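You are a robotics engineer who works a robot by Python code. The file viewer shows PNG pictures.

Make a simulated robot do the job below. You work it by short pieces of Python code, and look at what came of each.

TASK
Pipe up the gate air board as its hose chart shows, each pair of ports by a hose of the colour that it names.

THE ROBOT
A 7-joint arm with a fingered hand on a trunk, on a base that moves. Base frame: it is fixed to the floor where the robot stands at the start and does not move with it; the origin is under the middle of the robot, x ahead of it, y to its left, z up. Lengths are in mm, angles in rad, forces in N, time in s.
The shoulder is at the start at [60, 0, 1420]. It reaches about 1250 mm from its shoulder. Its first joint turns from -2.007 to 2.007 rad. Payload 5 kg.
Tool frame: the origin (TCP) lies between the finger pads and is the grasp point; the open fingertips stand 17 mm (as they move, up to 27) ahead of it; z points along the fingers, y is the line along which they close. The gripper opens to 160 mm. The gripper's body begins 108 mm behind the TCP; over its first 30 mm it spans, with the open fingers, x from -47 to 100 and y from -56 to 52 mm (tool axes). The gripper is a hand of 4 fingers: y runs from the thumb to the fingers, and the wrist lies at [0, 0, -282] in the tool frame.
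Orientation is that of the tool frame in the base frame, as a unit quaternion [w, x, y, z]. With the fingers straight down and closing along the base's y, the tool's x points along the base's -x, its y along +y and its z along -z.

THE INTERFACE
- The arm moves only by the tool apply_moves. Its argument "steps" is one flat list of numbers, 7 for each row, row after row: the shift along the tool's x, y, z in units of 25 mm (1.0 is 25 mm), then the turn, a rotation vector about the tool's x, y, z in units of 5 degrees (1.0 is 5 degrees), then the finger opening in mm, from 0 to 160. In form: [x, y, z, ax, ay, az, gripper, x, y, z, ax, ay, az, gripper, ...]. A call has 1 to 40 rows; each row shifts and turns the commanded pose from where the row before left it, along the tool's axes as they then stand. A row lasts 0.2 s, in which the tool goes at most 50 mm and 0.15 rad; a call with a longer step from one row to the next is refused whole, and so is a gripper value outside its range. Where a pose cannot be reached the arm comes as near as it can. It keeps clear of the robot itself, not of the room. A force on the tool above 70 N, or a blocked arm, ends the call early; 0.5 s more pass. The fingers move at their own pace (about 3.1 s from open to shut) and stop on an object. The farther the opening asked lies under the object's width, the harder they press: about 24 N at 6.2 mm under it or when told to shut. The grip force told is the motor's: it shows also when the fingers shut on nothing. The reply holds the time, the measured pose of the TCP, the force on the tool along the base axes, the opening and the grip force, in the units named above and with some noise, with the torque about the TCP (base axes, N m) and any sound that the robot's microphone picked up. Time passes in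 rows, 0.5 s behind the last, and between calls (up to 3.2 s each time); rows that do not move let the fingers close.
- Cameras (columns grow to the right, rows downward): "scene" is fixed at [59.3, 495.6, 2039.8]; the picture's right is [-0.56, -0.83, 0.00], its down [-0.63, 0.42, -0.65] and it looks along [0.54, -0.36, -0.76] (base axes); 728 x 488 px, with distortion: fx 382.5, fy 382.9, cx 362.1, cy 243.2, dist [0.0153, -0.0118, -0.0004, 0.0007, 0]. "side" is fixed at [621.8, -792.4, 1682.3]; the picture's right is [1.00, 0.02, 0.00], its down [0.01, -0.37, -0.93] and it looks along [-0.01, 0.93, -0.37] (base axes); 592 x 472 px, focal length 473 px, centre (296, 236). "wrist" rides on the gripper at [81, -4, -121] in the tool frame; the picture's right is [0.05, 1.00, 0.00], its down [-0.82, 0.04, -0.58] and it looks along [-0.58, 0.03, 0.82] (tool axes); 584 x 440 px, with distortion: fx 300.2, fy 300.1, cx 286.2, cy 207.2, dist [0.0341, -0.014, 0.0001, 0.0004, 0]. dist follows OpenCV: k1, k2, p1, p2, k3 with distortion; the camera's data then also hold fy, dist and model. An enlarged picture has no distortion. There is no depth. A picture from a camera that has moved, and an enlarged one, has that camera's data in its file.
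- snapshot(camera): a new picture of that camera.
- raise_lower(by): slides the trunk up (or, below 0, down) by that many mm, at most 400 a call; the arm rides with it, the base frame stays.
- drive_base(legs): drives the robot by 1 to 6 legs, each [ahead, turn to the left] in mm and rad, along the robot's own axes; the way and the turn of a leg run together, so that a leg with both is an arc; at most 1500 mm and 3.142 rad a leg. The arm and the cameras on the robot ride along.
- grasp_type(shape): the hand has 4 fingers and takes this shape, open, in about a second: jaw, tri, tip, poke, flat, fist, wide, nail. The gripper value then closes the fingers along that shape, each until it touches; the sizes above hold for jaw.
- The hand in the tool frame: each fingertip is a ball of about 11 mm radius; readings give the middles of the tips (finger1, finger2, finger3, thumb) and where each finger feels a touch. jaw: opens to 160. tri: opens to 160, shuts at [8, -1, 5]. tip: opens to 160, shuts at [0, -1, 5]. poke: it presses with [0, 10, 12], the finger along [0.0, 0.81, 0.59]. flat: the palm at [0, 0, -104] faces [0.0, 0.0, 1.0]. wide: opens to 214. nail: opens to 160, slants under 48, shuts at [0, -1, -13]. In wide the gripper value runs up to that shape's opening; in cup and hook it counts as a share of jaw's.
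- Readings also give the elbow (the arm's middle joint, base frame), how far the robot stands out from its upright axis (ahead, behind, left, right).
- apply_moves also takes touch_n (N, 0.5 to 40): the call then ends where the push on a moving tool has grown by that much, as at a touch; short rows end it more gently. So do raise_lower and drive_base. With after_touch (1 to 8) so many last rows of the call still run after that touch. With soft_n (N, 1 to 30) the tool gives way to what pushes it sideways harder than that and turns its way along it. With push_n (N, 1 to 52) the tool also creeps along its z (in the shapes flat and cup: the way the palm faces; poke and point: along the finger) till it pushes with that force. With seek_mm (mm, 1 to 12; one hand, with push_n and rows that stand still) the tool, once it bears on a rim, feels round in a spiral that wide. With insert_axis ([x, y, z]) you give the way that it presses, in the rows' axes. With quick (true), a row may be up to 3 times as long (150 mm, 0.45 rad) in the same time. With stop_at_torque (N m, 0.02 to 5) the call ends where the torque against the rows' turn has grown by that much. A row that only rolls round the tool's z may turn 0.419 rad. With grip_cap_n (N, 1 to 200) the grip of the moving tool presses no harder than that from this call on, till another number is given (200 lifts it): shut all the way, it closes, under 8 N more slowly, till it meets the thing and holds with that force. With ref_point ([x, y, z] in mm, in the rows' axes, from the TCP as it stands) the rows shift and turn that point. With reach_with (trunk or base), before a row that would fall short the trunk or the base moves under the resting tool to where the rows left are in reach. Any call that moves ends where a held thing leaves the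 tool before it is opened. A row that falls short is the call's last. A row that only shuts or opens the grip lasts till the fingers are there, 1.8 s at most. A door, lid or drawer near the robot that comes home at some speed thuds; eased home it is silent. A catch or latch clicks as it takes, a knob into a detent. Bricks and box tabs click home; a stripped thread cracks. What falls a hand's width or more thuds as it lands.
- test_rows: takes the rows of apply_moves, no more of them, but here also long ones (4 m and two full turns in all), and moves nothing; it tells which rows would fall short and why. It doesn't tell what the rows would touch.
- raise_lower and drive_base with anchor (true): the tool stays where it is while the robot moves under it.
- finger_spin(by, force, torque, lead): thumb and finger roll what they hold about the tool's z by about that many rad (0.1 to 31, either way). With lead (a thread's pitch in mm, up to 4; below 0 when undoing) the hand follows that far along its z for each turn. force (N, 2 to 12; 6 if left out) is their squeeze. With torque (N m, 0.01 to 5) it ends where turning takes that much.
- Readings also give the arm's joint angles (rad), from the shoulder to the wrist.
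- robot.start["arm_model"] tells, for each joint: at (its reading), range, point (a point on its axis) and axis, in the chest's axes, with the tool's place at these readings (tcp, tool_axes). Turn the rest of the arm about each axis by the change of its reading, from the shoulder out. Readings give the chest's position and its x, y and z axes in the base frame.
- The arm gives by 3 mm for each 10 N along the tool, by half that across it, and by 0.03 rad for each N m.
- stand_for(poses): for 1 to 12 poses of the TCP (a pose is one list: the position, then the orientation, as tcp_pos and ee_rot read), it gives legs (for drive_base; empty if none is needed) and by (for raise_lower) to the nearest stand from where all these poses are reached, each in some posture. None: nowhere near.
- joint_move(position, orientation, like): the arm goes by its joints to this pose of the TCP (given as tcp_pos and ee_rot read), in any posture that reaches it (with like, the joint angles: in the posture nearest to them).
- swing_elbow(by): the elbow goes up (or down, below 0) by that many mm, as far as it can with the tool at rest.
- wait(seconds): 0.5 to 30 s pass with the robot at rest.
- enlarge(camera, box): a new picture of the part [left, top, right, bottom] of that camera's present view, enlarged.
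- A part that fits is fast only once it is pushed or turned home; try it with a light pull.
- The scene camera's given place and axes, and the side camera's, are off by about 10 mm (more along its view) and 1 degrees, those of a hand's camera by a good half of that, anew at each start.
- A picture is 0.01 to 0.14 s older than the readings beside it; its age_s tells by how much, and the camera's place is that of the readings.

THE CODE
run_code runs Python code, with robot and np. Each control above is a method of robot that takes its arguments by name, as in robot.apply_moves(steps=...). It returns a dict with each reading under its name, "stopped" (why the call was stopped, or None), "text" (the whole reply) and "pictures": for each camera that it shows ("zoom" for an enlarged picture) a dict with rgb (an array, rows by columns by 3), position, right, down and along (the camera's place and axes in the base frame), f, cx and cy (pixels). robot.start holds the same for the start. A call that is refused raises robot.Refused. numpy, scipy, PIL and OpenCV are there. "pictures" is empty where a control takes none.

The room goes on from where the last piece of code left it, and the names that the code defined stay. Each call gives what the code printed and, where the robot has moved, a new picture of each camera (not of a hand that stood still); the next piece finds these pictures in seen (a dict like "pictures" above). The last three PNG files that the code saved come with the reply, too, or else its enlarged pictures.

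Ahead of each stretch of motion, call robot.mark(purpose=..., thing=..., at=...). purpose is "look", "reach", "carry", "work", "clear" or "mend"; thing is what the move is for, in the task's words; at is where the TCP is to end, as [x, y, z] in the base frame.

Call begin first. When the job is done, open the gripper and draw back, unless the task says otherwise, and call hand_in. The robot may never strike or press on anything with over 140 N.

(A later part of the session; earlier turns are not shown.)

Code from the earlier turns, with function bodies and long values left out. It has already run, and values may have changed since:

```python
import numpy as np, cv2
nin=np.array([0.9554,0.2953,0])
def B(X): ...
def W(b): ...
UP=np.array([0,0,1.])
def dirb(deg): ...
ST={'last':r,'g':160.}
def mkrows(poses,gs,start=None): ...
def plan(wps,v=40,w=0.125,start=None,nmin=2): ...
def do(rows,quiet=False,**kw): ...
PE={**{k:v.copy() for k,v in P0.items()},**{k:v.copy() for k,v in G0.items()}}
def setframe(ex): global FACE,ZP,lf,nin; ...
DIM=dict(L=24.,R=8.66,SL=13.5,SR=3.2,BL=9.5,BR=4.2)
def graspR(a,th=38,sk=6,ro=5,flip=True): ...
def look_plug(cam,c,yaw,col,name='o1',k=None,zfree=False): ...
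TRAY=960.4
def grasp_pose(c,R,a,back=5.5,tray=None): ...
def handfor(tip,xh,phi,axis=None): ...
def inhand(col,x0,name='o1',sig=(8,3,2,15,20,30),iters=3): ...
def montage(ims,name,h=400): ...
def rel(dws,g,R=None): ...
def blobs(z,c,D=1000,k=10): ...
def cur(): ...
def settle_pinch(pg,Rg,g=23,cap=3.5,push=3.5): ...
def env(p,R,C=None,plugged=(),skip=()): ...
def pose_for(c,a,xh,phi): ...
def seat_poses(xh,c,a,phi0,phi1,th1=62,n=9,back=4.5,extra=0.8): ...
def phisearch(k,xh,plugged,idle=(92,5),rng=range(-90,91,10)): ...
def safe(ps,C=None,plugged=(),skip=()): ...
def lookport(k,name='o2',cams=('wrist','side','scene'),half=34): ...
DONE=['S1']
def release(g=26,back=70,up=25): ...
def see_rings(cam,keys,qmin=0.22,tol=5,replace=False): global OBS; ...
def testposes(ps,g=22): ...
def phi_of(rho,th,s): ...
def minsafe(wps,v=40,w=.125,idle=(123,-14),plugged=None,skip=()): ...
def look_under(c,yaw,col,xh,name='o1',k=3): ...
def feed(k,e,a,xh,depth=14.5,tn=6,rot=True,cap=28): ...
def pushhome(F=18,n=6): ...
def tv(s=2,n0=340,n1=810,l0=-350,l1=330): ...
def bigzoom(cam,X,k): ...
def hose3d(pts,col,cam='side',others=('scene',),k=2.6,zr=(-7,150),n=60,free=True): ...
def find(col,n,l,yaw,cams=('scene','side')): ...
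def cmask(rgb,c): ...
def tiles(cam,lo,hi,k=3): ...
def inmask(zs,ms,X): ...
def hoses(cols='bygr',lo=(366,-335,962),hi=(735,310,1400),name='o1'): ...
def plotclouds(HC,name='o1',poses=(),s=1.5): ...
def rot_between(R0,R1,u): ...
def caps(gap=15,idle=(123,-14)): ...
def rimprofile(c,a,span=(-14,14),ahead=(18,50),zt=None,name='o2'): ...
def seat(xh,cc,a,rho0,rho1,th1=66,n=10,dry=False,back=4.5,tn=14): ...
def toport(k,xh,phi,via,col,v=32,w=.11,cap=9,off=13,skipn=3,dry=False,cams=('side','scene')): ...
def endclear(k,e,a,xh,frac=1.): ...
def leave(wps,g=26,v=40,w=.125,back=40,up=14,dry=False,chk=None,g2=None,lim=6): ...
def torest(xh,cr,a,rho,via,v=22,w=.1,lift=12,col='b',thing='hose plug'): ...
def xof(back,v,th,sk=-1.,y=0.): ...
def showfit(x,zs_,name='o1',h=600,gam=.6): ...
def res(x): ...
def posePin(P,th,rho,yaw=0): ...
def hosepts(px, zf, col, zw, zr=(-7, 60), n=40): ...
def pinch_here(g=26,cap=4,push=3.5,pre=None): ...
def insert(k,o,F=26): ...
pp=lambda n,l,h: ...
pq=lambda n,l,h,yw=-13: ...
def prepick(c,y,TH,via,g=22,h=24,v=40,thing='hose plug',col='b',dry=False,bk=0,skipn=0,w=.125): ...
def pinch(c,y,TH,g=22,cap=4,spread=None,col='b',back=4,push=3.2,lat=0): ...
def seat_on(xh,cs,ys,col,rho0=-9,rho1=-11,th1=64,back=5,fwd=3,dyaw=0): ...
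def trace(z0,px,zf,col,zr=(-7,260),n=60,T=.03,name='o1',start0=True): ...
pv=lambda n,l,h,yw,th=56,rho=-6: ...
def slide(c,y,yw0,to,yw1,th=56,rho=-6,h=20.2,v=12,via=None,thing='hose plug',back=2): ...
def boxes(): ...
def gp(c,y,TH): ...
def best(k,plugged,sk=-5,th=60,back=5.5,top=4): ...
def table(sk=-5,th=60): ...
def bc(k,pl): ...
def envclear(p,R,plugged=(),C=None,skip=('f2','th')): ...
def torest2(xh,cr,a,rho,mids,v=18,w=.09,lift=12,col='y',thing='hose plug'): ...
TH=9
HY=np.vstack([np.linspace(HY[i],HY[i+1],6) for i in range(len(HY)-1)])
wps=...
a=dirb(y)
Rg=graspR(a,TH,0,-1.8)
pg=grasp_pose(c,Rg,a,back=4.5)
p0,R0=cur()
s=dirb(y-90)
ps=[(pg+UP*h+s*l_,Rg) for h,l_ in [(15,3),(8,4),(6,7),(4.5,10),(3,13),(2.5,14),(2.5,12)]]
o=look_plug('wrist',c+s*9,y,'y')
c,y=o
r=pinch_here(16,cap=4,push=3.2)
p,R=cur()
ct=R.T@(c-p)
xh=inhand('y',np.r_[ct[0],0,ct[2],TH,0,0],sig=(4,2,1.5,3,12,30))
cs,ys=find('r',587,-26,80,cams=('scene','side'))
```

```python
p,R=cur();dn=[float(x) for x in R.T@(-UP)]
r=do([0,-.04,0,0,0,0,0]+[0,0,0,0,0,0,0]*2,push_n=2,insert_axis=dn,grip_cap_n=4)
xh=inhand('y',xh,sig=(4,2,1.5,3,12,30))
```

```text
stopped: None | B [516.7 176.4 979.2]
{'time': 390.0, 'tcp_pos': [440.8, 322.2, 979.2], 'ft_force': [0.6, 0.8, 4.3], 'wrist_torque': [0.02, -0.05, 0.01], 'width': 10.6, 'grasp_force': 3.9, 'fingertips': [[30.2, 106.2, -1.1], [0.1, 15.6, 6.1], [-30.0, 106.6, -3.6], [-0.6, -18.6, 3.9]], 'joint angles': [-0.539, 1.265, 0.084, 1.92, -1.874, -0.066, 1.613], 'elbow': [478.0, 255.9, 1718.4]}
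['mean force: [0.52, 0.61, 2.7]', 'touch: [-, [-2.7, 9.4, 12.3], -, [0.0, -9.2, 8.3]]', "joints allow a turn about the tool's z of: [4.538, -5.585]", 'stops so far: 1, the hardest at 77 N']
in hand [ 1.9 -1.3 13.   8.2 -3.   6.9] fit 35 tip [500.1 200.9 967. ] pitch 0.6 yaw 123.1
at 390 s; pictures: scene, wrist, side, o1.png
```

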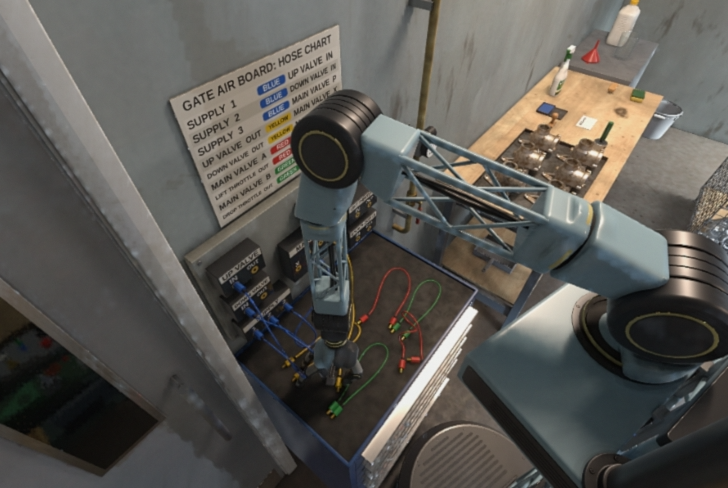

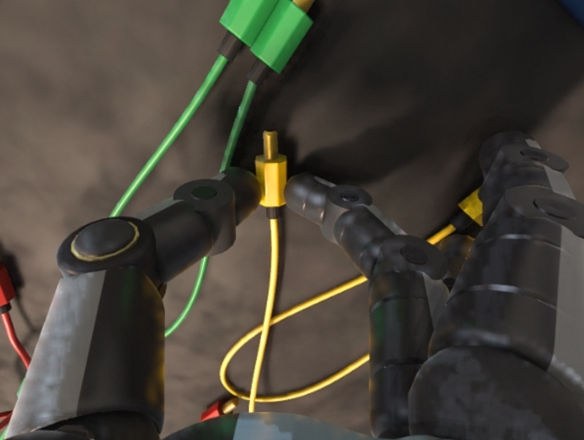

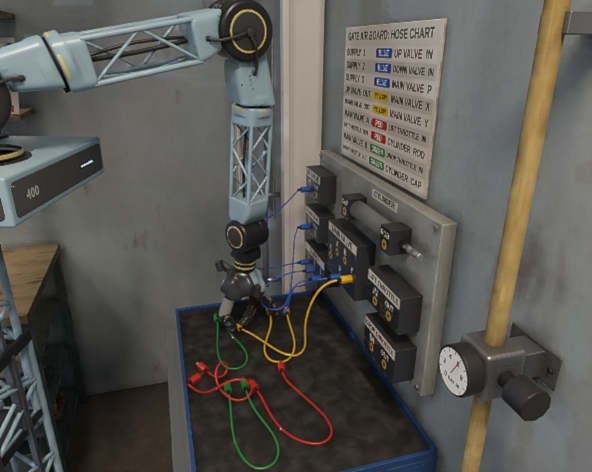

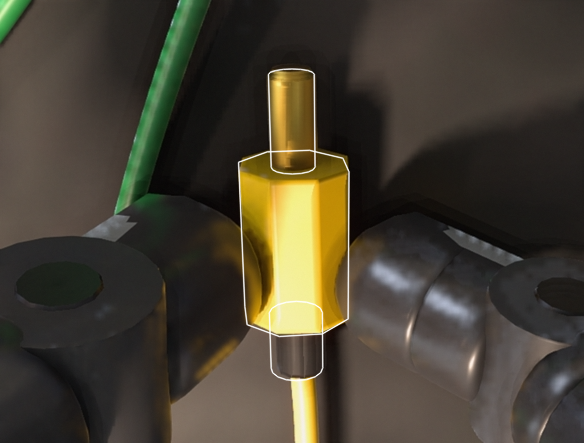

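```python
a=dirb(89);xh=np.array([2.2,-.5,12,8.5,-2.5,0])
xh2=torest2(xh,cs+dirb(ys)*2+UP*16.4,a,-9,[([508,120,1006],.2,0),([530,30,1010],.7,0)],v=22,thing='yellow hose plug')
if xh2 is not None: cs,ys=look_under(cs,ys,'r',xh2,name='o2')
```

```text
tilts [8, 8, 8, 8, 8, 8, 8, 8, 8, 8, 8, 8, 8, 8, 8, 8, 8] f3 low [2.7, 7.7, 11.7, 14.0, 20.7, 28.2, 32.7, 36.5, 39.9, 42.9, 45.4, 46.4, 46.3, 45.3, 44.3, 44.0, 44.0]
17 min 0 (11.7, 'f1/tray')
stopped: None | B [ 586.3  -29.5 1003. ]
{'time': 394.0, 'tcp_pos': [568.5, 146.3, 1003.0], 'ft_force': [0.5, 0.5, 0.3], 'wrist_torque': [0.02, 0.04, 0.0], 'width': 10.2, 'grasp_force': 3.7, 'fingertips': [[30.2, 104.8, -1.0], [0.1, 15.6, 6.1], [-30.3, 106.5, -0.5], [-0.6, -18.6, 3.9]], 'joint angles': [0.288, 1.342, 0.492, 1.998, -2.262, 0.361, 1.855], 'elbow': [539.9, -119.7, 1688.4]}
['touch: [-, [-0.9, 7.3, 8.9], -, [-0.4, -8.4, 8.7]]', "joints allow a turn about the tool's z of: [1.745, -5.585]", 'stops so far: 1, the hardest at 77 N']
in hand [ 3.6 -1.  11.7  8.2 -3.8  2.9] fit 52 tip [588.4   1.3 992.1] pitch 0.3 yaw 90.3
under [589.1 -25.5  79.8] moved [ 2.3 -0.6] fit 36 held [588.6 -24.  991.9]
at 395 s; pictures: scene, wrist, side, o1.png, o2.png
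```

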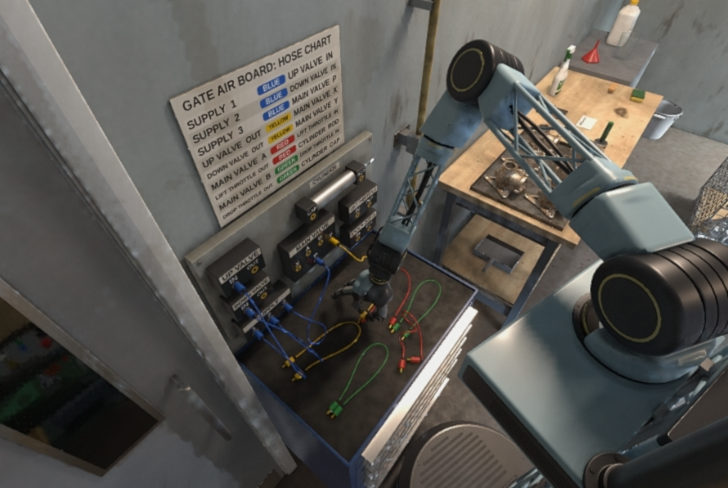

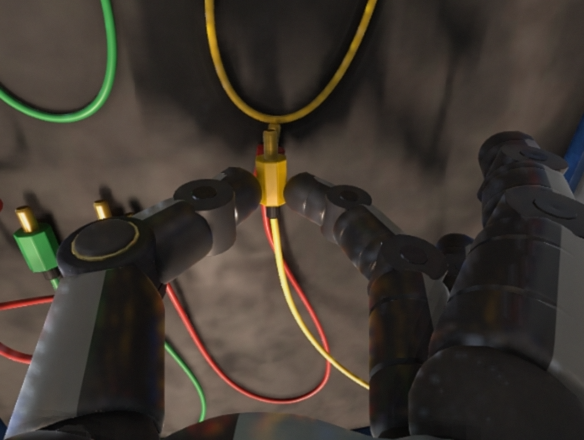

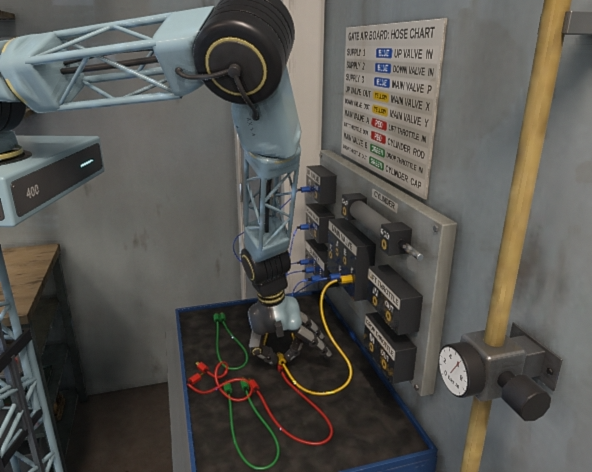

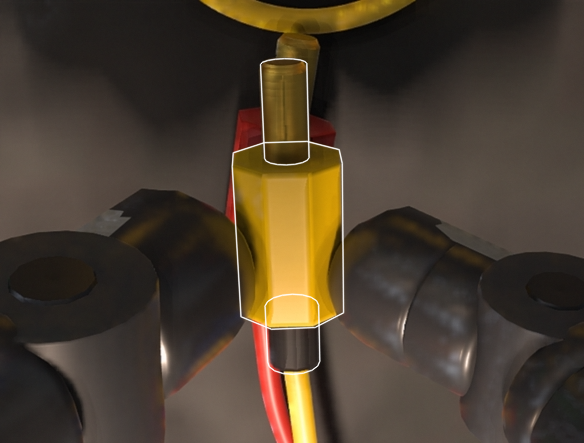

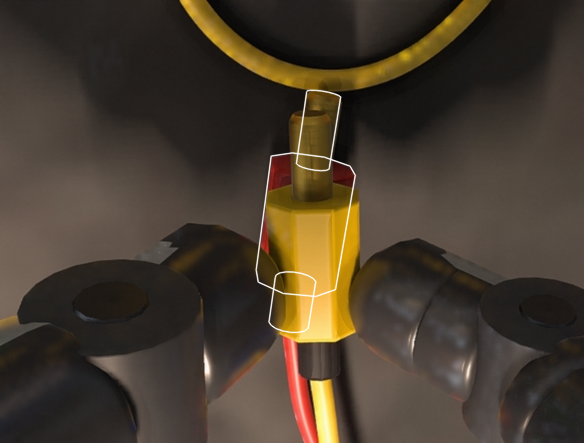

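```python
def seat_on(xh,cs,ys,col,rho0=-9,rho1=-11,th1=64,back=5.5,fwd=3,dyaw=0,lat=0.3,h=16.0):
    a=dirb(ys+dyaw);cc=cs+dirb(ys)*fwd+dirb(ys+90)*lat+UP*h
    xe=seat(xh,cc,a,rho0,rho1,th1=th1,n=10,back=back)
    if xe is None: return None
    return inhand(col,xe,sig=(4,2,3,10,8,30))
x2=seat_on(xh2,cs,ys,'y',dyaw=9,back=5.8,th1=65)
```

```text
low {'f2': 16.3, 'th': 7.9, 'f1': 68.7, 'f3': 15.1, 'cam': 106.1, 'palm': 19.3} env (np.float64(19.1), 'palm', 'tray') (np.float64(48.8), 'f1', 'tray')
stopped: None | B [588.  -32.5 985. ]
{'time': 398.9, 'tcp_pos': [571.0, 143.9, 985.0], 'ft_force': [-0.5, -1.1, 0.4], 'wrist_torque': [0.0, 0.0, 0.0], 'width': 9.5, 'grasp_force': 1.3, 'fingertips': [[30.1, 116.3, -9.5], [0.3, 14.7, 5.4], [-30.5, 116.3, -6.9], [-0.5, -16.8, 3.6]], 'joint angles': [0.545, 1.653, 0.389, 1.52, -2.457, -0.853, 1.667], 'elbow': [489.9, -242.4, 1531.0]}
['touch: [-, [0.3, 7.5, 5.4], -, [-1.4, -7.9, 5.3]]', "joints allow a turn about the tool's z of: [1.571, -4.887]", 'stops so far: 1, the hardest at 77 N']
in hand [ 3.8 -0.3  8.6 62.7 -3.7 14.9] fit 58 tip [587.6   1.  983.4] pitch 1.9 yaw 90.3
at 399 s; pictures: scene, wrist, side, o1.png
```

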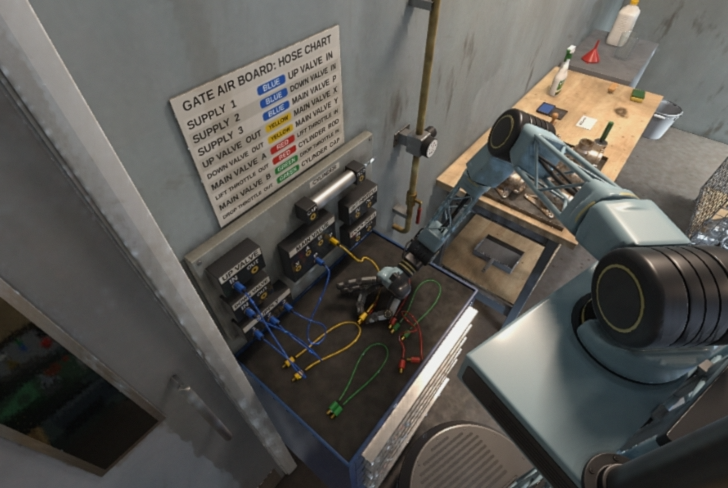

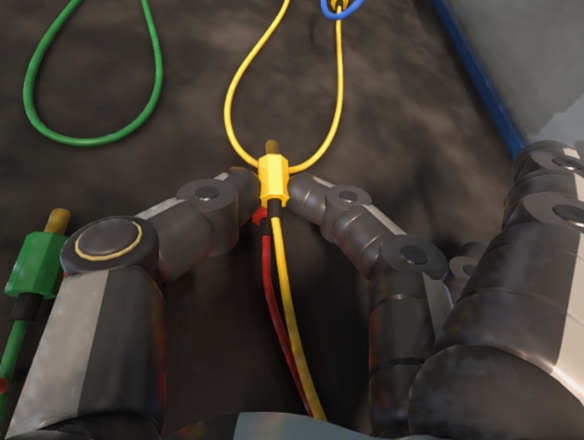

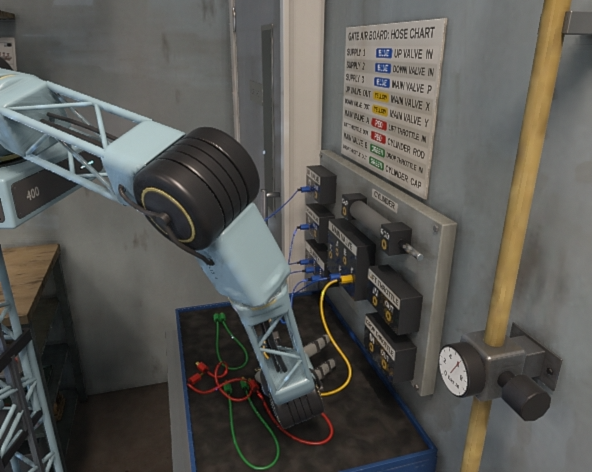

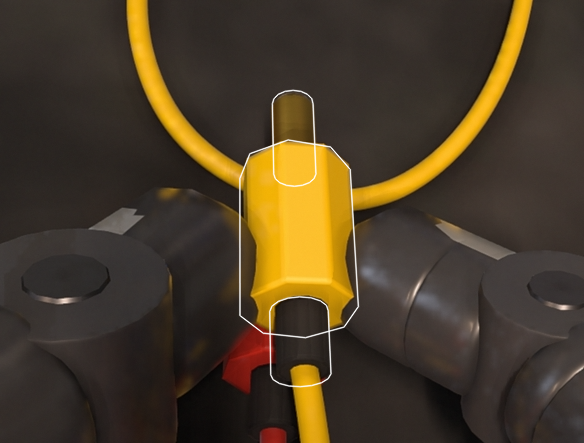

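```python
xh=x2.copy()
phisearch('DO',xh,DONE,idle=(94,4.5),rng=range(-15,46,3))
for phi in (-5,0,27,30):
    p,R=handfor(PE['DO']+nin*DIM['SL'],xh,phi);print(phi,env(p,R,caps(idle=(94,4.5)),DONE), B(p+R@[30,94,4.5]).round(0))
```

```text
DO -15:-3(th/DI) -12:-1(th/DI) -9:1(th/DI) -6:2(f1/main) -3:1(f1/main) 0:0(f1/main) 3:-0(f1/main) 6:-0(f1/main) 9:-0(f1/main) 12:0(f1/main) 15:0(f1/main) 18:1(f1/main) 21:2(f1/main) 24:2(f1/main) 27:4(f1/main) 30:5(f1/main) 33:2(f1/sup) 36:-2(f1/sup) 39:-3(f1/sup) 42:-4(f1/sup) 45:-5(f1/sup)
-5 {'f2': (5.7, 'down'), 'th': (3.1, 'down'), 'f1': (1.4, 'main'), 'f3': (24.1, 'main'), 'cam': (63.5, 'UI'), 'palm': (63.8, 'UI')} [ 730.  100. 1236.]
0 {'f2': (5.7, 'down'), 'th': (3.1, 'down'), 'f1': (0.5, 'main'), 'f3': (25.4, 'main'), 'cam': (71.4, 'UI'), 'palm': (66.4, 'UI')} [ 730.   99. 1228.]
27 {'f2': (5.7, 'down'), 'th': (3.1, 'down'), 'f1': (3.7, 'main'), 'f3': (17.6, 'S3'), 'cam': (90.2, 'up'), 'palm': (88.9, 'UI')} [ 730.  103. 1182.]
30 {'f2': (5.7, 'down'), 'th': (3.1, 'down'), 'f1': (5.1, 'main'), 'f3': (14.1, 'S3'), 'cam': (92.8, 'up'), 'palm': (91.9, 'UI')} [ 730.  105. 1178.]
at 399 s; pictures: none, as the robot has not moved
```

```python
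o=toport('DO',xh,29,[([0,3,24],.02),([555,40,1095],.3),([560,145,1190],.75),([625,192,1214],.98)],'y',cap=28,v=36)
```

```text
20 min 19 (24.4, 'th/DI') [8.9, 29.7, 48.7, 64.1, 73.3, 68.6, 64.5, 63.4, 65.3, 69.8, 76.3, 84.1, 92.8, 100.0, 102.4, 89.5, 63.4, 34.8, 25.6, 24.4]
stopped: None | B [ 692.1  196.9 1216.6]
{'time': 404.4, 'tcp_pos': [602.2, 393.9, 1216.6], 'ft_force': [0.4, 0.9, 0.1], 'wrist_torque': [-0.01, 0.0, 0.02], 'width': 7.2, 'grasp_force': 10.7, 'fingertips': [[30.1, 93.2, 6.3], [-0.5, 13.0, 5.5], [-29.9, 100.9, 3.2], [0.4, -14.5, 3.0]], 'joint angles': [0.45, 1.848, 1.038, 2.238, -0.182, -1.3, 0.82], 'elbow': [503.1, -172.4, 1451.9]}
['touch: [-, [-0.7, 7.7, 5.0], -, [0.6, -7.5, 4.0]]', "joints allow a turn about the tool's z of: [0.0, -6.283]", 'stops so far: 1, the hardest at 77 N']
err [0.  1.2 1.3] [0.03 0.02 0.4 ]
in hand [ 4.  -0.1  8.4 62.8 -7.   6.4] fit 24 tip [ 726.   197.2 1217.5] pitch 1.9 yaw 3.1
wrist ring off [-0.5  0.7] q 0.71; side ring off [ 0.  -0.2] q 0.27; scene ring off [-0.1  0.1] q 0.66; side depth 1.4 score 0.66 lever 0.45; scene depth 1.2 score 0.59 lever 0.62; 
port - tip [12.7 -1.5 -1.8] depth shift 1.4
at 404 s; pictures: scene, wrist, side, o1.png, o2.png
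```

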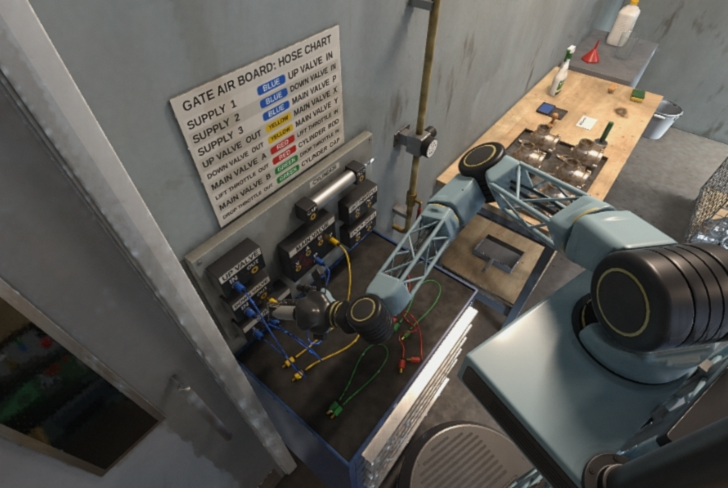

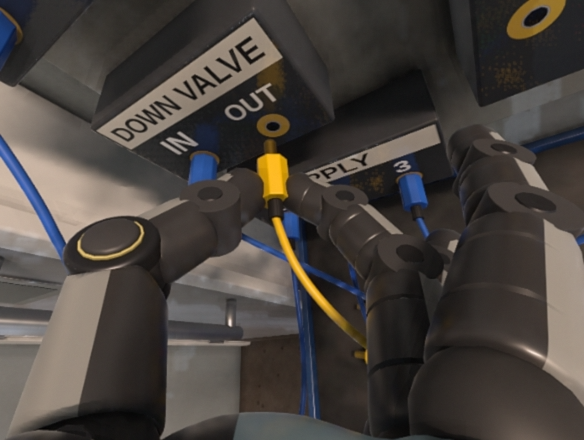

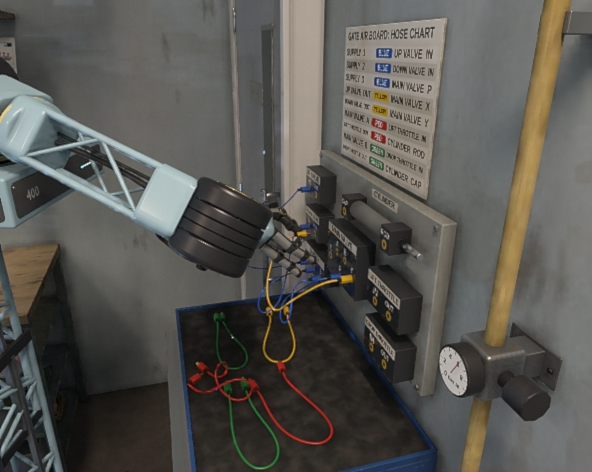

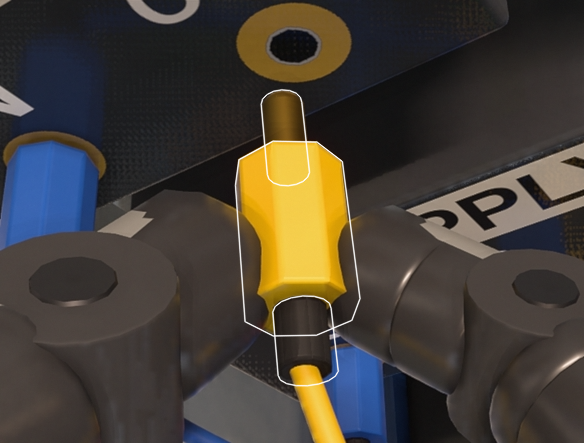

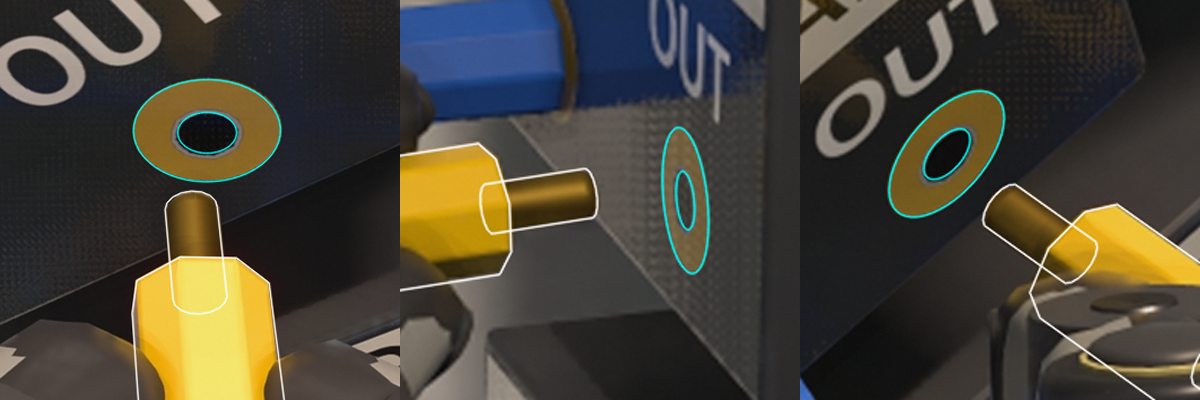

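```python
r=insert('DO',o)
```

```text
{'f2': (8.0, 'down'), 'th': (3.2, 'down'), 'f1': (8.6, 'main'), 'f3': (18.6, 'S3'), 'cam': (90.9, 'up'), 'palm': (86.0, 'UI')}
stopped: stopped in row 11: the force on the tool changed by as much as was asked; the commanded pose now lies on the row's line, as far along as the tool got | B [ 714.1  198.  1215.7]
{'time': 407.4, 'tcp_pos': [622.8, 401.5, 1215.7], 'ft_force': [-1.0, 0.1, 0.1], 'wrist_torque': [-0.02, -0.02, -0.02], 'width': 8.4, 'grasp_force': 24.0, 'fingertips': [[30.1, 94.0, 4.9], [0.2, 12.7, 4.9], [-29.6, 101.9, 1.4], [0.3, -14.2, 2.9]], 'joint angles': [0.415, 1.854, 1.089, 2.194, -0.105, -1.33, 0.815], 'elbow': [506.9, -155.0, 1450.1]}
['touch: [-, [-0.1, 8.3, 5.4], -, [0.6, -7.1, 4.3]]', "joints allow a turn about the tool's z of: [0.0, -6.283]", 'stops so far: 1, the hardest at 77 N', "stopped in row 11: the force on the tool changed by as much as was asked; the commanded pose now lies on the row's line, as far along as the tool got"]
stem in by 10.2
stopped: None | B [ 720.6  199.9 1217.1]
{'time': 408.8, 'tcp_pos': [628.5, 405.3, 1217.1], 'ft_force': [-22.2, -9.8, -2.3], 'wrist_torque': [-0.02, 0.07, 0.01], 'width': 9.2, 'grasp_force': 24.0, 'fingertips': [[30.1, 94.0, 4.9], [-0.2, 14.2, 4.9], [-29.6, 101.9, 1.4], [-0.6, -13.7, 0.9]], 'joint angles': [0.412, 1.847, 1.098, 2.175, -0.089, -1.306, 0.813], 'elbow': [509.3, -154.6, 1455.2]}
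['mean force: [-13.1, -5.0, -1.56]', 'touch: [-, [0.3, 10.3, 5.4], -, [0.0, -7.7, 4.6]]', "joints allow a turn about the tool's z of: [0.0, -6.283]", 'heard: snap', 'stops so far: 1, the hardest at 77 N']
['S1', 'S2', 'DI', 'UI', 'P', 'S3', 'Y', 'DO']
at 409 s; pictures: scene, wrist, side, o2.png
```

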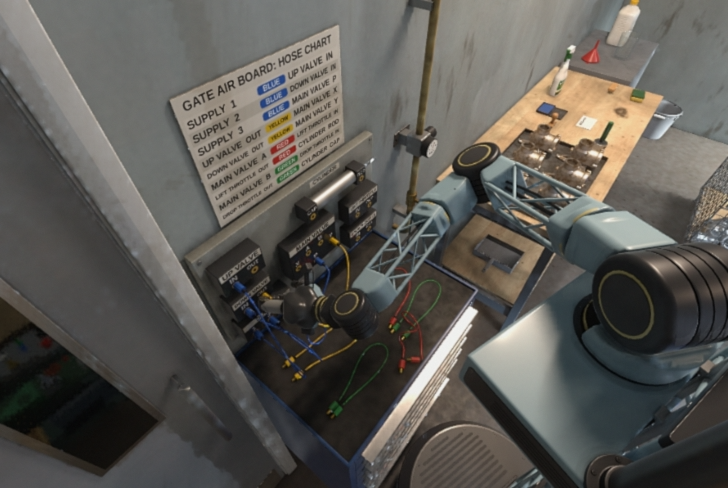

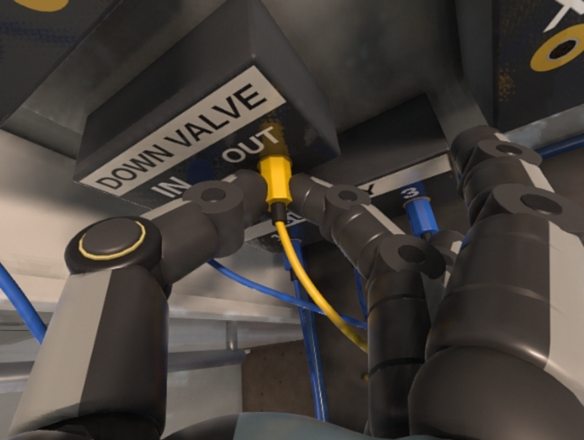

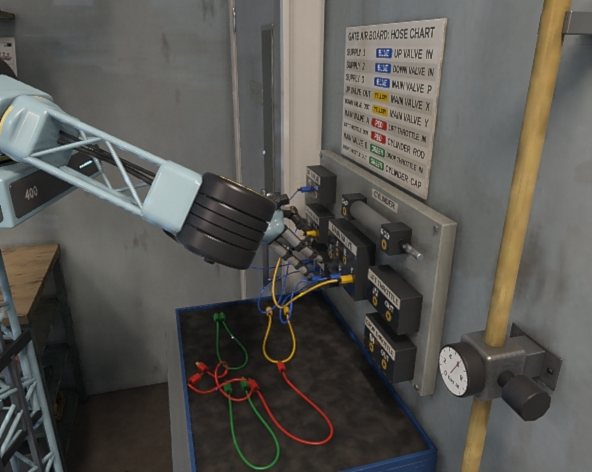

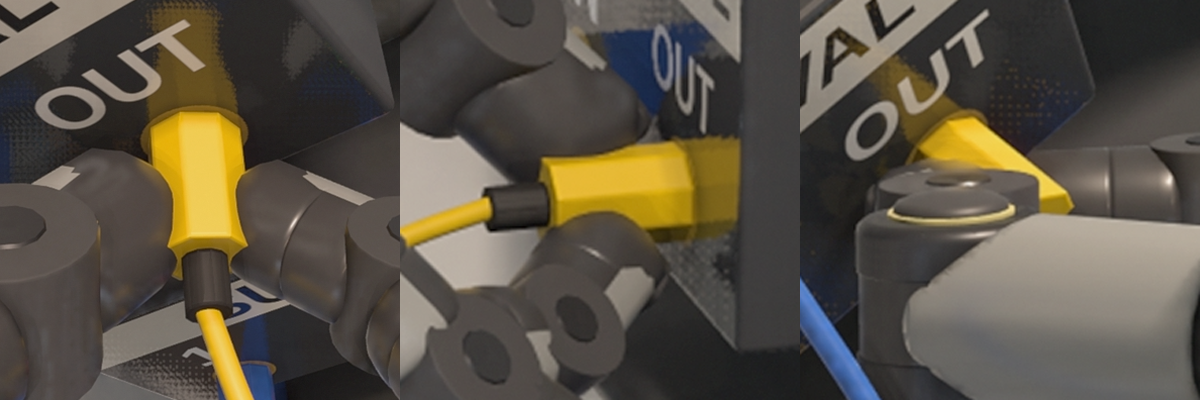

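```python
ca,ya=find('g',481,238,90,cams=('scene',));c,y=find('g',465,239,88,cams=('scene',));TH=9
Rg=graspR(dirb(y),TH,0,-1.8);pg=grasp_pose(c,Rg,dirb(y),back=4);p0,R0=cur()
wps=[(W([590,165,1250]),rot_between(R0,Rg,.12)),(W([470,150,1170]),rot_between(R0,Rg,.55)),(W([445,178,1050]),rot_between(R0,Rg,.95)),(pg+UP*26-Rg[:,1]*10,Rg)]
r=leave(wps,g=26,g2=24,back=45,up=12)
if r: o=look_plug('wrist',c,y,'g');oa=look_plug('wrist',ca,ya,'g',name='o2')
```

```text
scene plug [480.3 238.   86.8] moved [-0.7 -0. ] fit 93
scene plug [465.6 239.7  89.7] moved [0.6 0.7] fit 103
rows 25 min clear 19 (28.3, 'f2/tray') [61.7, 84.5, 100.2, 109.6, 116.1, 120.3, 123.0, 125.1, 127.4, 131.0, 136.7, 129.9, 118.6, 111.1, 109.7, 93.4, 72.6, 49.0, 33.5, 28.3, 28.3]
NOT MOVED would fall short: row 9, 10 (row 9: joint 4 at its end (1 is at the shoulder); short by 16.0 mm and 0.087 rad; another posture of the arm reaches the last pose; with reach_with the robot looks for a place from which the rows are in reach)
fingertips at the last pose, as now bent (base frame): [[443.0, 417.0, 1002.0], [375.0, 366.0, 999.0], [468.0, 362.0, 995.0], [350.0, 358.0, 1003.0]]
at 409 s; pictures: scene, wrist, side, 1682_zoom.png, 1684_zoom.png
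```

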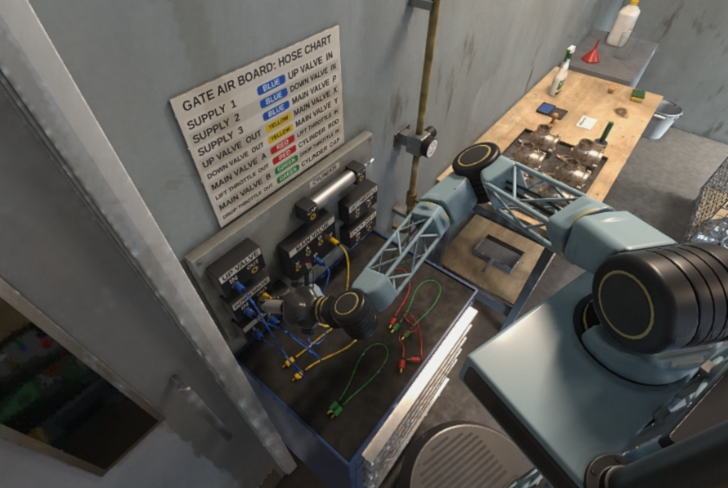

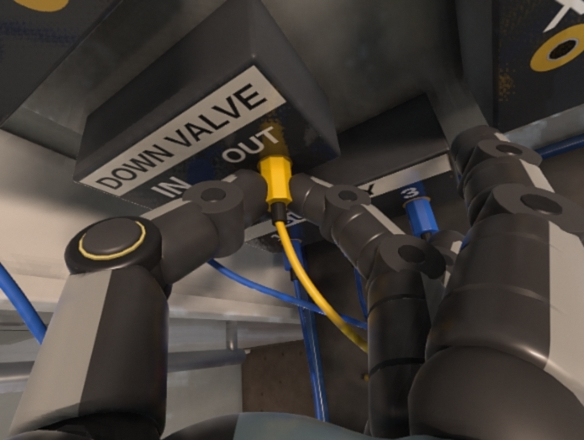

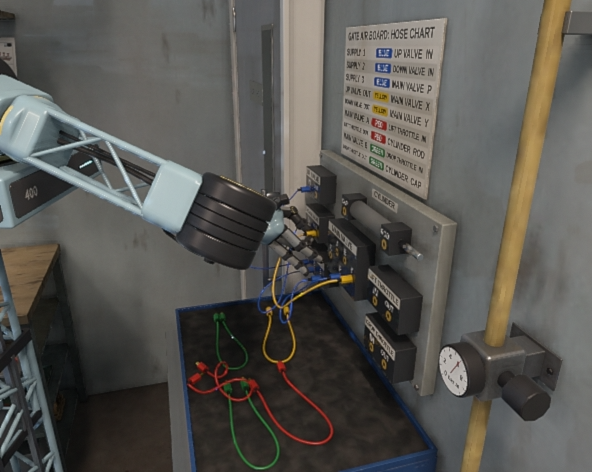

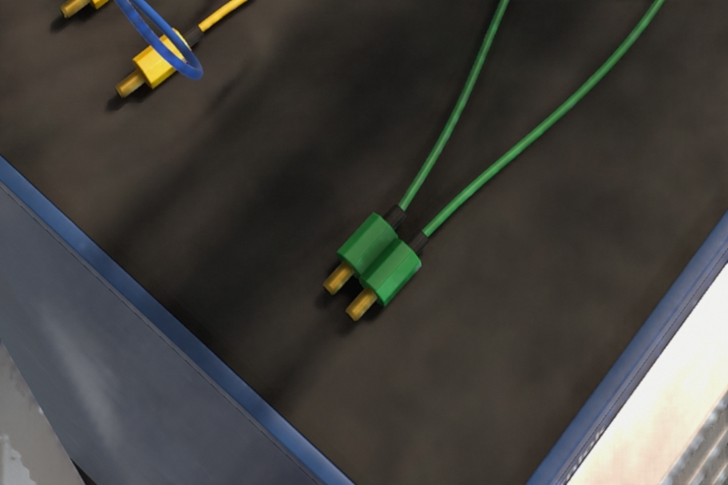

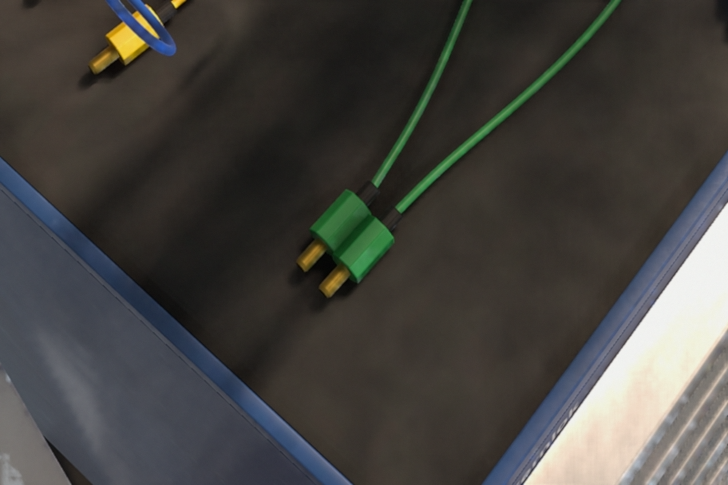

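```python
wps=[(W([612,168,1238]),rot_between(R0,Rg,.17)),(W([515,152,1150]),rot_between(R0,Rg,.6)),(W([452,178,1048]),rot_between(R0,Rg,.95)),(pg+UP*26-Rg[:,1]*10,Rg)]
r=leave(wps,g=26,g2=24,back=45,up=12)
if r: o=look_plug('wrist',c,y,'g');oa=look_plug('wrist',ca,ya,'g',name='o2')
```

```text
rows 24 min clear 18 (28.3, 'f2/tray') [55.9, 61.5, 67.7, 71.3, 72.6, 72.7, 73.1, 75.7, 82.4, 93.8, 93.9, 84.5, 81.7, 87.6, 93.6, 73.0, 49.4, 33.6, 28.3, 28.3]
stopped: None | B [ 453.6  238.  1003.3]
{'time': 414.0, 'tcp_pos': [362.2, 362.2, 1003.3], 'ft_force': [-0.1, -0.8, 0.5], 'wrist_torque': [0.01, -0.01, 0.02], 'width': 24.2, 'grasp_force': 0.1, 'fingertips': [[29.9, 123.9, -15.1], [-0.5, 22.8, 5.8], [-28.8, 121.7, -13.1], [0.4, -25.4, 4.0]], 'joint angles': [-0.546, 1.237, 0.232, 2.086, 0.298, -0.208, 0.038], 'elbow': [468.6, 259.0, 1732.2]}
["joints allow a turn about the tool's z of: [4.363, -5.236]", 'stops so far: 1, the hardest at 77 N']
err [-2.1  3.1 -2. ]
wrist plug [465.9 238.7  88. ] moved [ 0.4 -1. ] fit 67
wrist plug [469.3 238.1  54.4] moved [-11.    0.1] fit 139
at 414 s; pictures: scene, wrist, side, o1.png, o2.png
```

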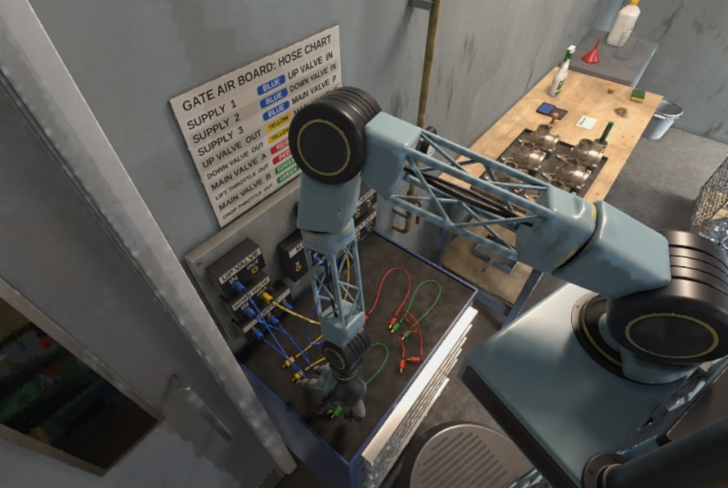

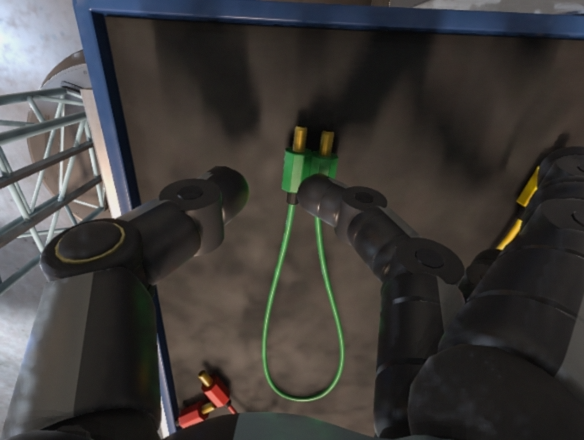

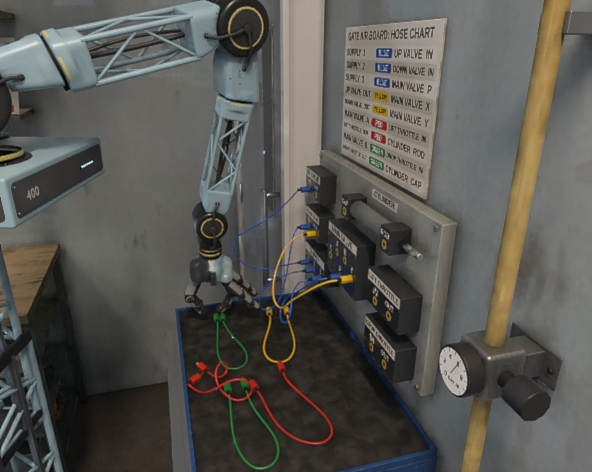

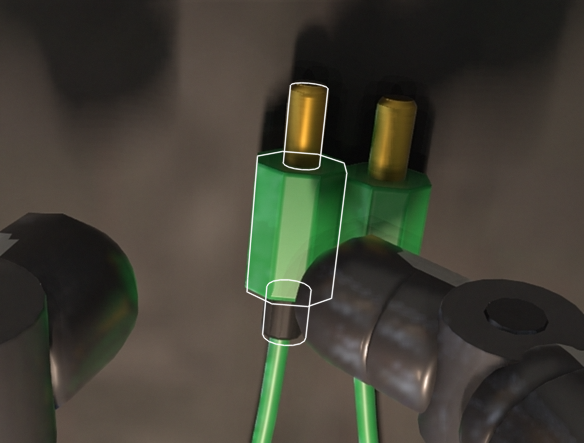

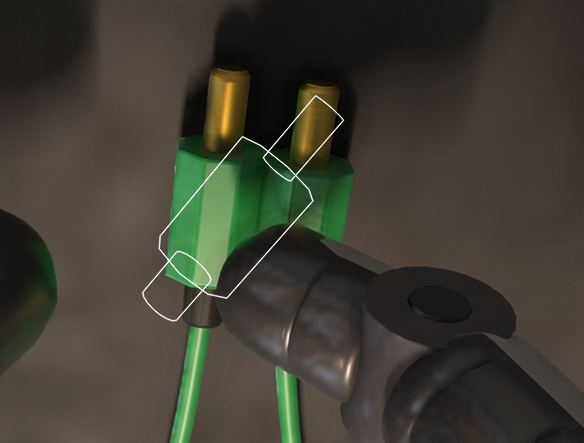

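```python
def wedge(cn,c,y,side,TH=9,g=24,back=4,far=31,col='g',thing='hose plug'):
    # cn: neighbour's centre; side=+1: neighbour on the finger's side, -1: on the thumb's side
    a=dirb(y);Rg=graspR(a,TH,0,-1.8);pg=grasp_pose(c,Rg,a,back=back);p0,R0=cur();u=dirb(y+90*side)
    tip=np.array(ST['last']['fingertips'][1 if side>0 else 3]);f=pg+Rg@tip;s0=(f-cn)@u;h0=f[2]-TRAY
    path=[(9,32),(9,27),(10,24.5),(13,22.5),(17,20.5),(21,18),(25,16.5),(far-2,15.5),(far,15.5),(far-3,15.5)]
    ps=[(pg+u*(s-s0)+UP*(h-h0),Rg) for s,h in path];ps=plan([ps[0]],v=8,start=(p0,R0))+ps[1:]
    print('h0',round(h0,1),'s0',round(s0,1),'end',B(ps[-1][0]).round(1),env(*ps[-1],caps(gap=g),DONE))
    robot.mark(purpose='reach',thing=thing+': part it from its neighbour',at=[float(x) for x in ps[-1][0]])
    r=do(mkrows(ps,[g]*len(ps),start=(p0,R0)),touch_n=14)
    return look_plug('wrist',c+u*(far+17.5-(c-cn)@u),y,col)
c,y=o
o=wedge(W([481.3,236.8,ZP]),c,89,+1,thing='green hose plug')
```

```text
h0 12.1 s0 -7.3 end [430.6 234.5 982.4] {'f2': (5.4, 'tray'), 'th': (6.8, 'tray'), 'f1': (25.2, 'tray'), 'f3': (15.8, 'tray'), 'cam': (143.9, 'rimL'), 'palm': (116.8, 'tray')}
stopped: None | B [429.8 235.1 984.7]
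{'time': 416.7, 'tcp_pos': [340.4, 352.4, 984.7], 'ft_force': [-1.2, 0.2, 0.4], 'wrist_torque': [0.02, -0.02, 0.02], 'width': 23.7, 'grasp_force': 0.1, 'fingertips': [[29.9, 123.9, -15.1], [-0.3, 22.1, 6.2], [-28.8, 121.7, -13.1], [0.4, -25.4, 4.0]], 'joint angles': [-0.531, 1.29, 0.251, 2.098, 0.284, -0.269, 0.044], 'elbow': [478.6, 259.8, 1707.6]}
["joints allow a turn about the tool's z of: [4.014, -5.236]", 'stops so far: 1, the hardest at 77 N']
wrist plug [435.9 236.6  96.6] moved [ 3.1 -2.6] fit 34
at 417 s; pictures: scene, wrist, side, o1.png
```

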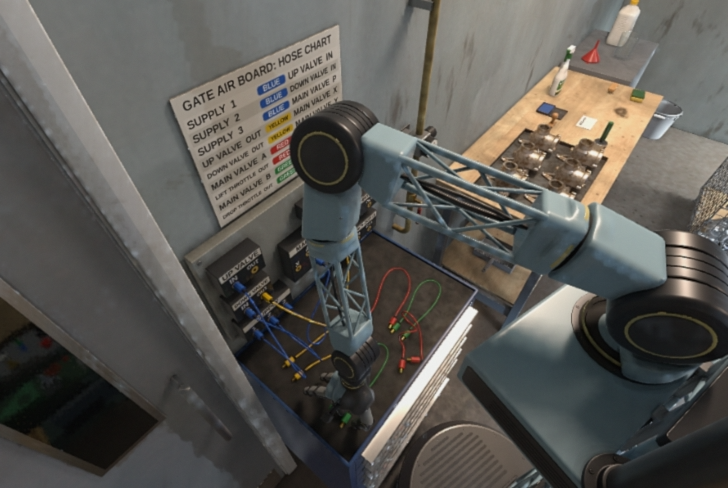

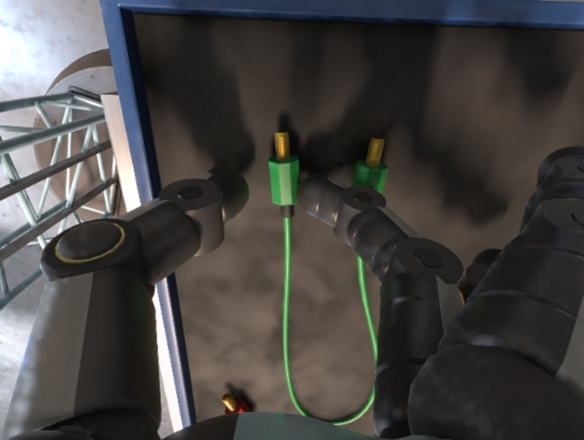

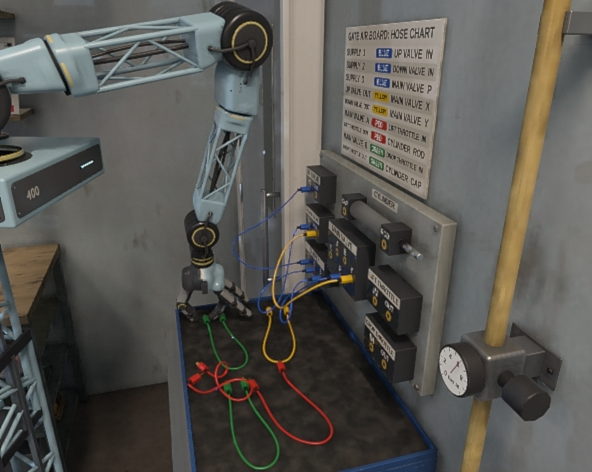

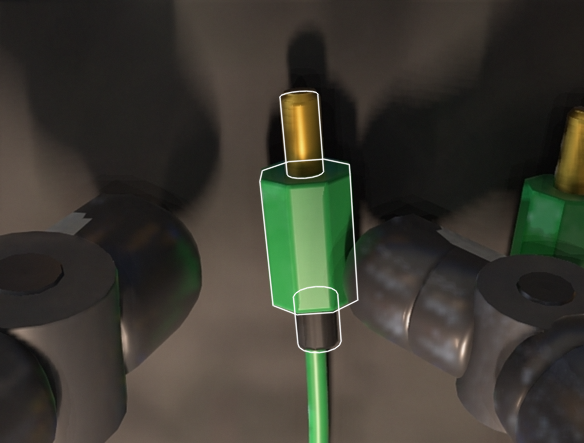

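```python
def pinch_here(g=26,cap=4,push=3.0,pre=None):
    p,R=cur();dn=[float(x) for x in R.T@(-UP)]
    rows=(rel(pre,g,R) if pre else [])+[0,0,0,0,0,0,g]*(4-len(pre or []))+[0,0,0,0,0,0,0]*3
    return do(rows,push_n=push,insert_axis=dn,grip_cap_n=cap)
c,y=o
robot.mark(purpose='reach',thing='green hose plug',at=[float(x) for x in c])
xh=pinch(c,y-1.5,TH,g=20,col='g',back=4,push=3)
cs,ys=find('g',482,237,86,cams=('scene','side'))
```

```text
down [437.  234.4 979.4] [-0.6, 0.1, -0.2] []
stopped: None | B [436.9 233.9 979.6]
{'time': 420.1, 'tcp_pos': [347.5, 353.3, 979.6], 'ft_force': [0.9, -0.5, 1.9], 'wrist_torque': [-0.01, 0.0, -0.02], 'width': 11.3, 'grasp_force': 4.5, 'fingertips': [[30.5, 109.4, -3.5], [0.2, 16.0, 6.0], [-30.0, 111.0, -4.6], [0.4, -18.2, 3.8]], 'joint angles': [-0.56, 1.288, 0.218, 2.066, 0.244, -0.215, -0.009], 'elbow': [469.3, 266.7, 1707.6]}
['mean force: [0.7, 0.04, 2.25]', 'touch: [-, [-1.0, 7.7, 8.9], -, [-0.9, -8.6, 9.0]]', "joints allow a turn about the tool's z of: [4.363, -5.061]", 'stops so far: 1, the hardest at 77 N']
x0 [ 1.9  0.  11.1  9.   0.   0. ]
in hand [ 3.3 -0.8 12.3  8.7 -0.5  0.1] fit 71 tip [434.  263.8 967.3] pitch 0.2 yaw 95.9
scene plug [484.  236.6  84.5] moved [ 2.  -0.4] fit 542
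side plug [481.2 234.9  85.1] moved [-0.8 -2.1] fit 158
at 420 s; pictures: scene, wrist, side, o1.png
```

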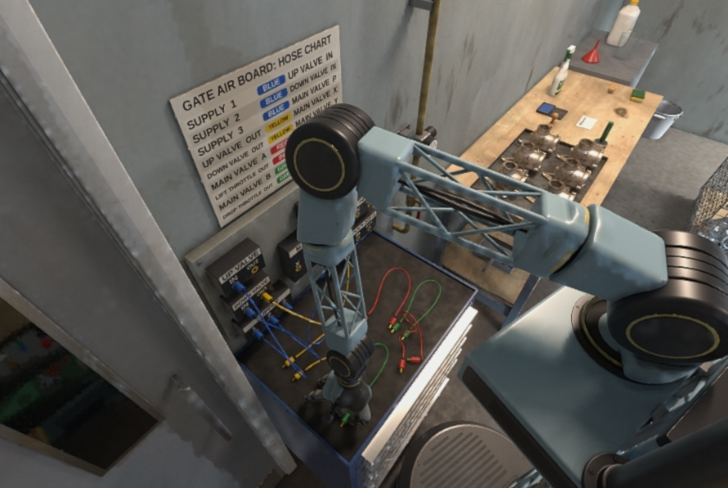

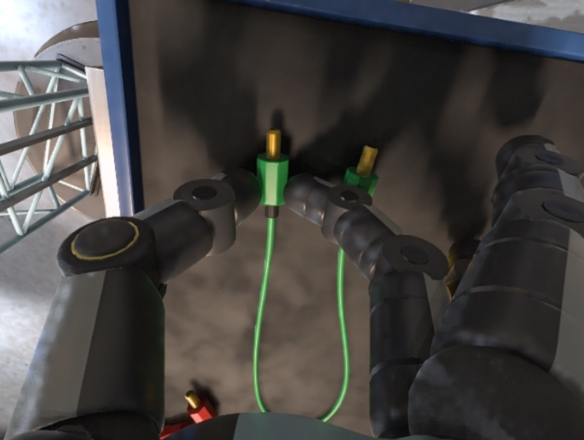

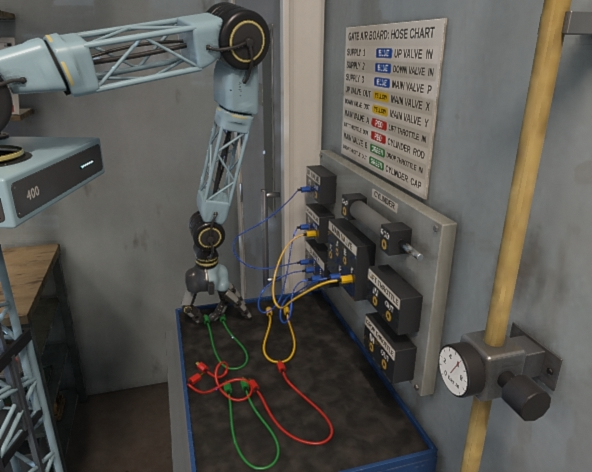

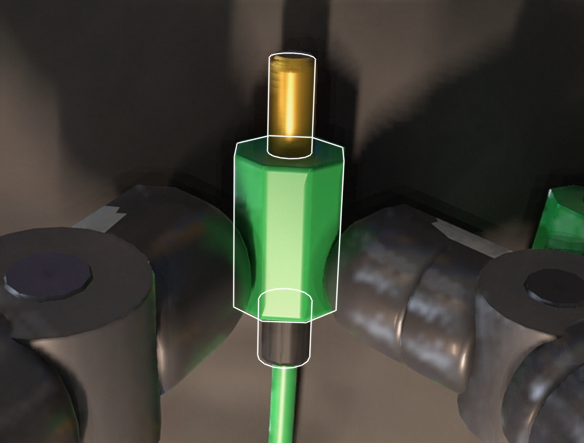

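```python
cs,ys=W([481.8,236.5,ZP]),85.5;a=dirb(91);xh=np.array([3.0,-.6,11.8,8.7,-1,0])
xh2=torest2(xh,cs+dirb(ys)*2+UP*16.4,a,-9,[([450,233,1005],.4,0)],v=14,col='g',thing='green hose plug')
if xh2 is not None: cs,ys=look_under(cs,ys,'g',xh2,name='o2')
```

```text
tilts [8, 8, 8, 8, 8, 8, 8, 8, 8, 8] f3 low [1.1, 6.1, 10.1, 15.3, 29.1, 36.7, 41.5, 43.6, 44.1, 44.1]
10 min 0 (10.2, 'f1/tray')
stopped: None | B [ 478.8  234.  1004.9]
{'time': 422.4, 'tcp_pos': [387.5, 365.9, 1004.9], 'ft_force': [0.9, 0.4, -0.8], 'wrist_torque': [0.01, 0.01, 0.02], 'width': 11.1, 'grasp_force': 3.8, 'fingertips': [[30.4, 106.4, -1.1], [0.2, 16.0, 6.0], [-30.1, 105.1, -0.8], [0.4, -18.2, 3.8]], 'joint angles': [-0.564, 1.246, 0.227, 2.124, 0.279, -0.429, 0.04], 'elbow': [466.7, 266.6, 1729.0]}
['touch: [-, [-0.4, 7.4, 7.9], -, [-0.9, -8.4, 9.1]]', "joints allow a turn about the tool's z of: [3.491, -4.712]", 'stops so far: 1, the hardest at 77 N']
in hand [ 5.5 -1.1 10.1  7.1  1.  -6.3] fit 83 tip [479.6 265.5 994.7] pitch 1.9 yaw 89.1
under [481.3 236.6  87.5] moved [-0.5  0.1] fit 9 held [479.2 239.8 993.9]
at 422 s; pictures: scene, wrist, side, o1.png, o2.png
```

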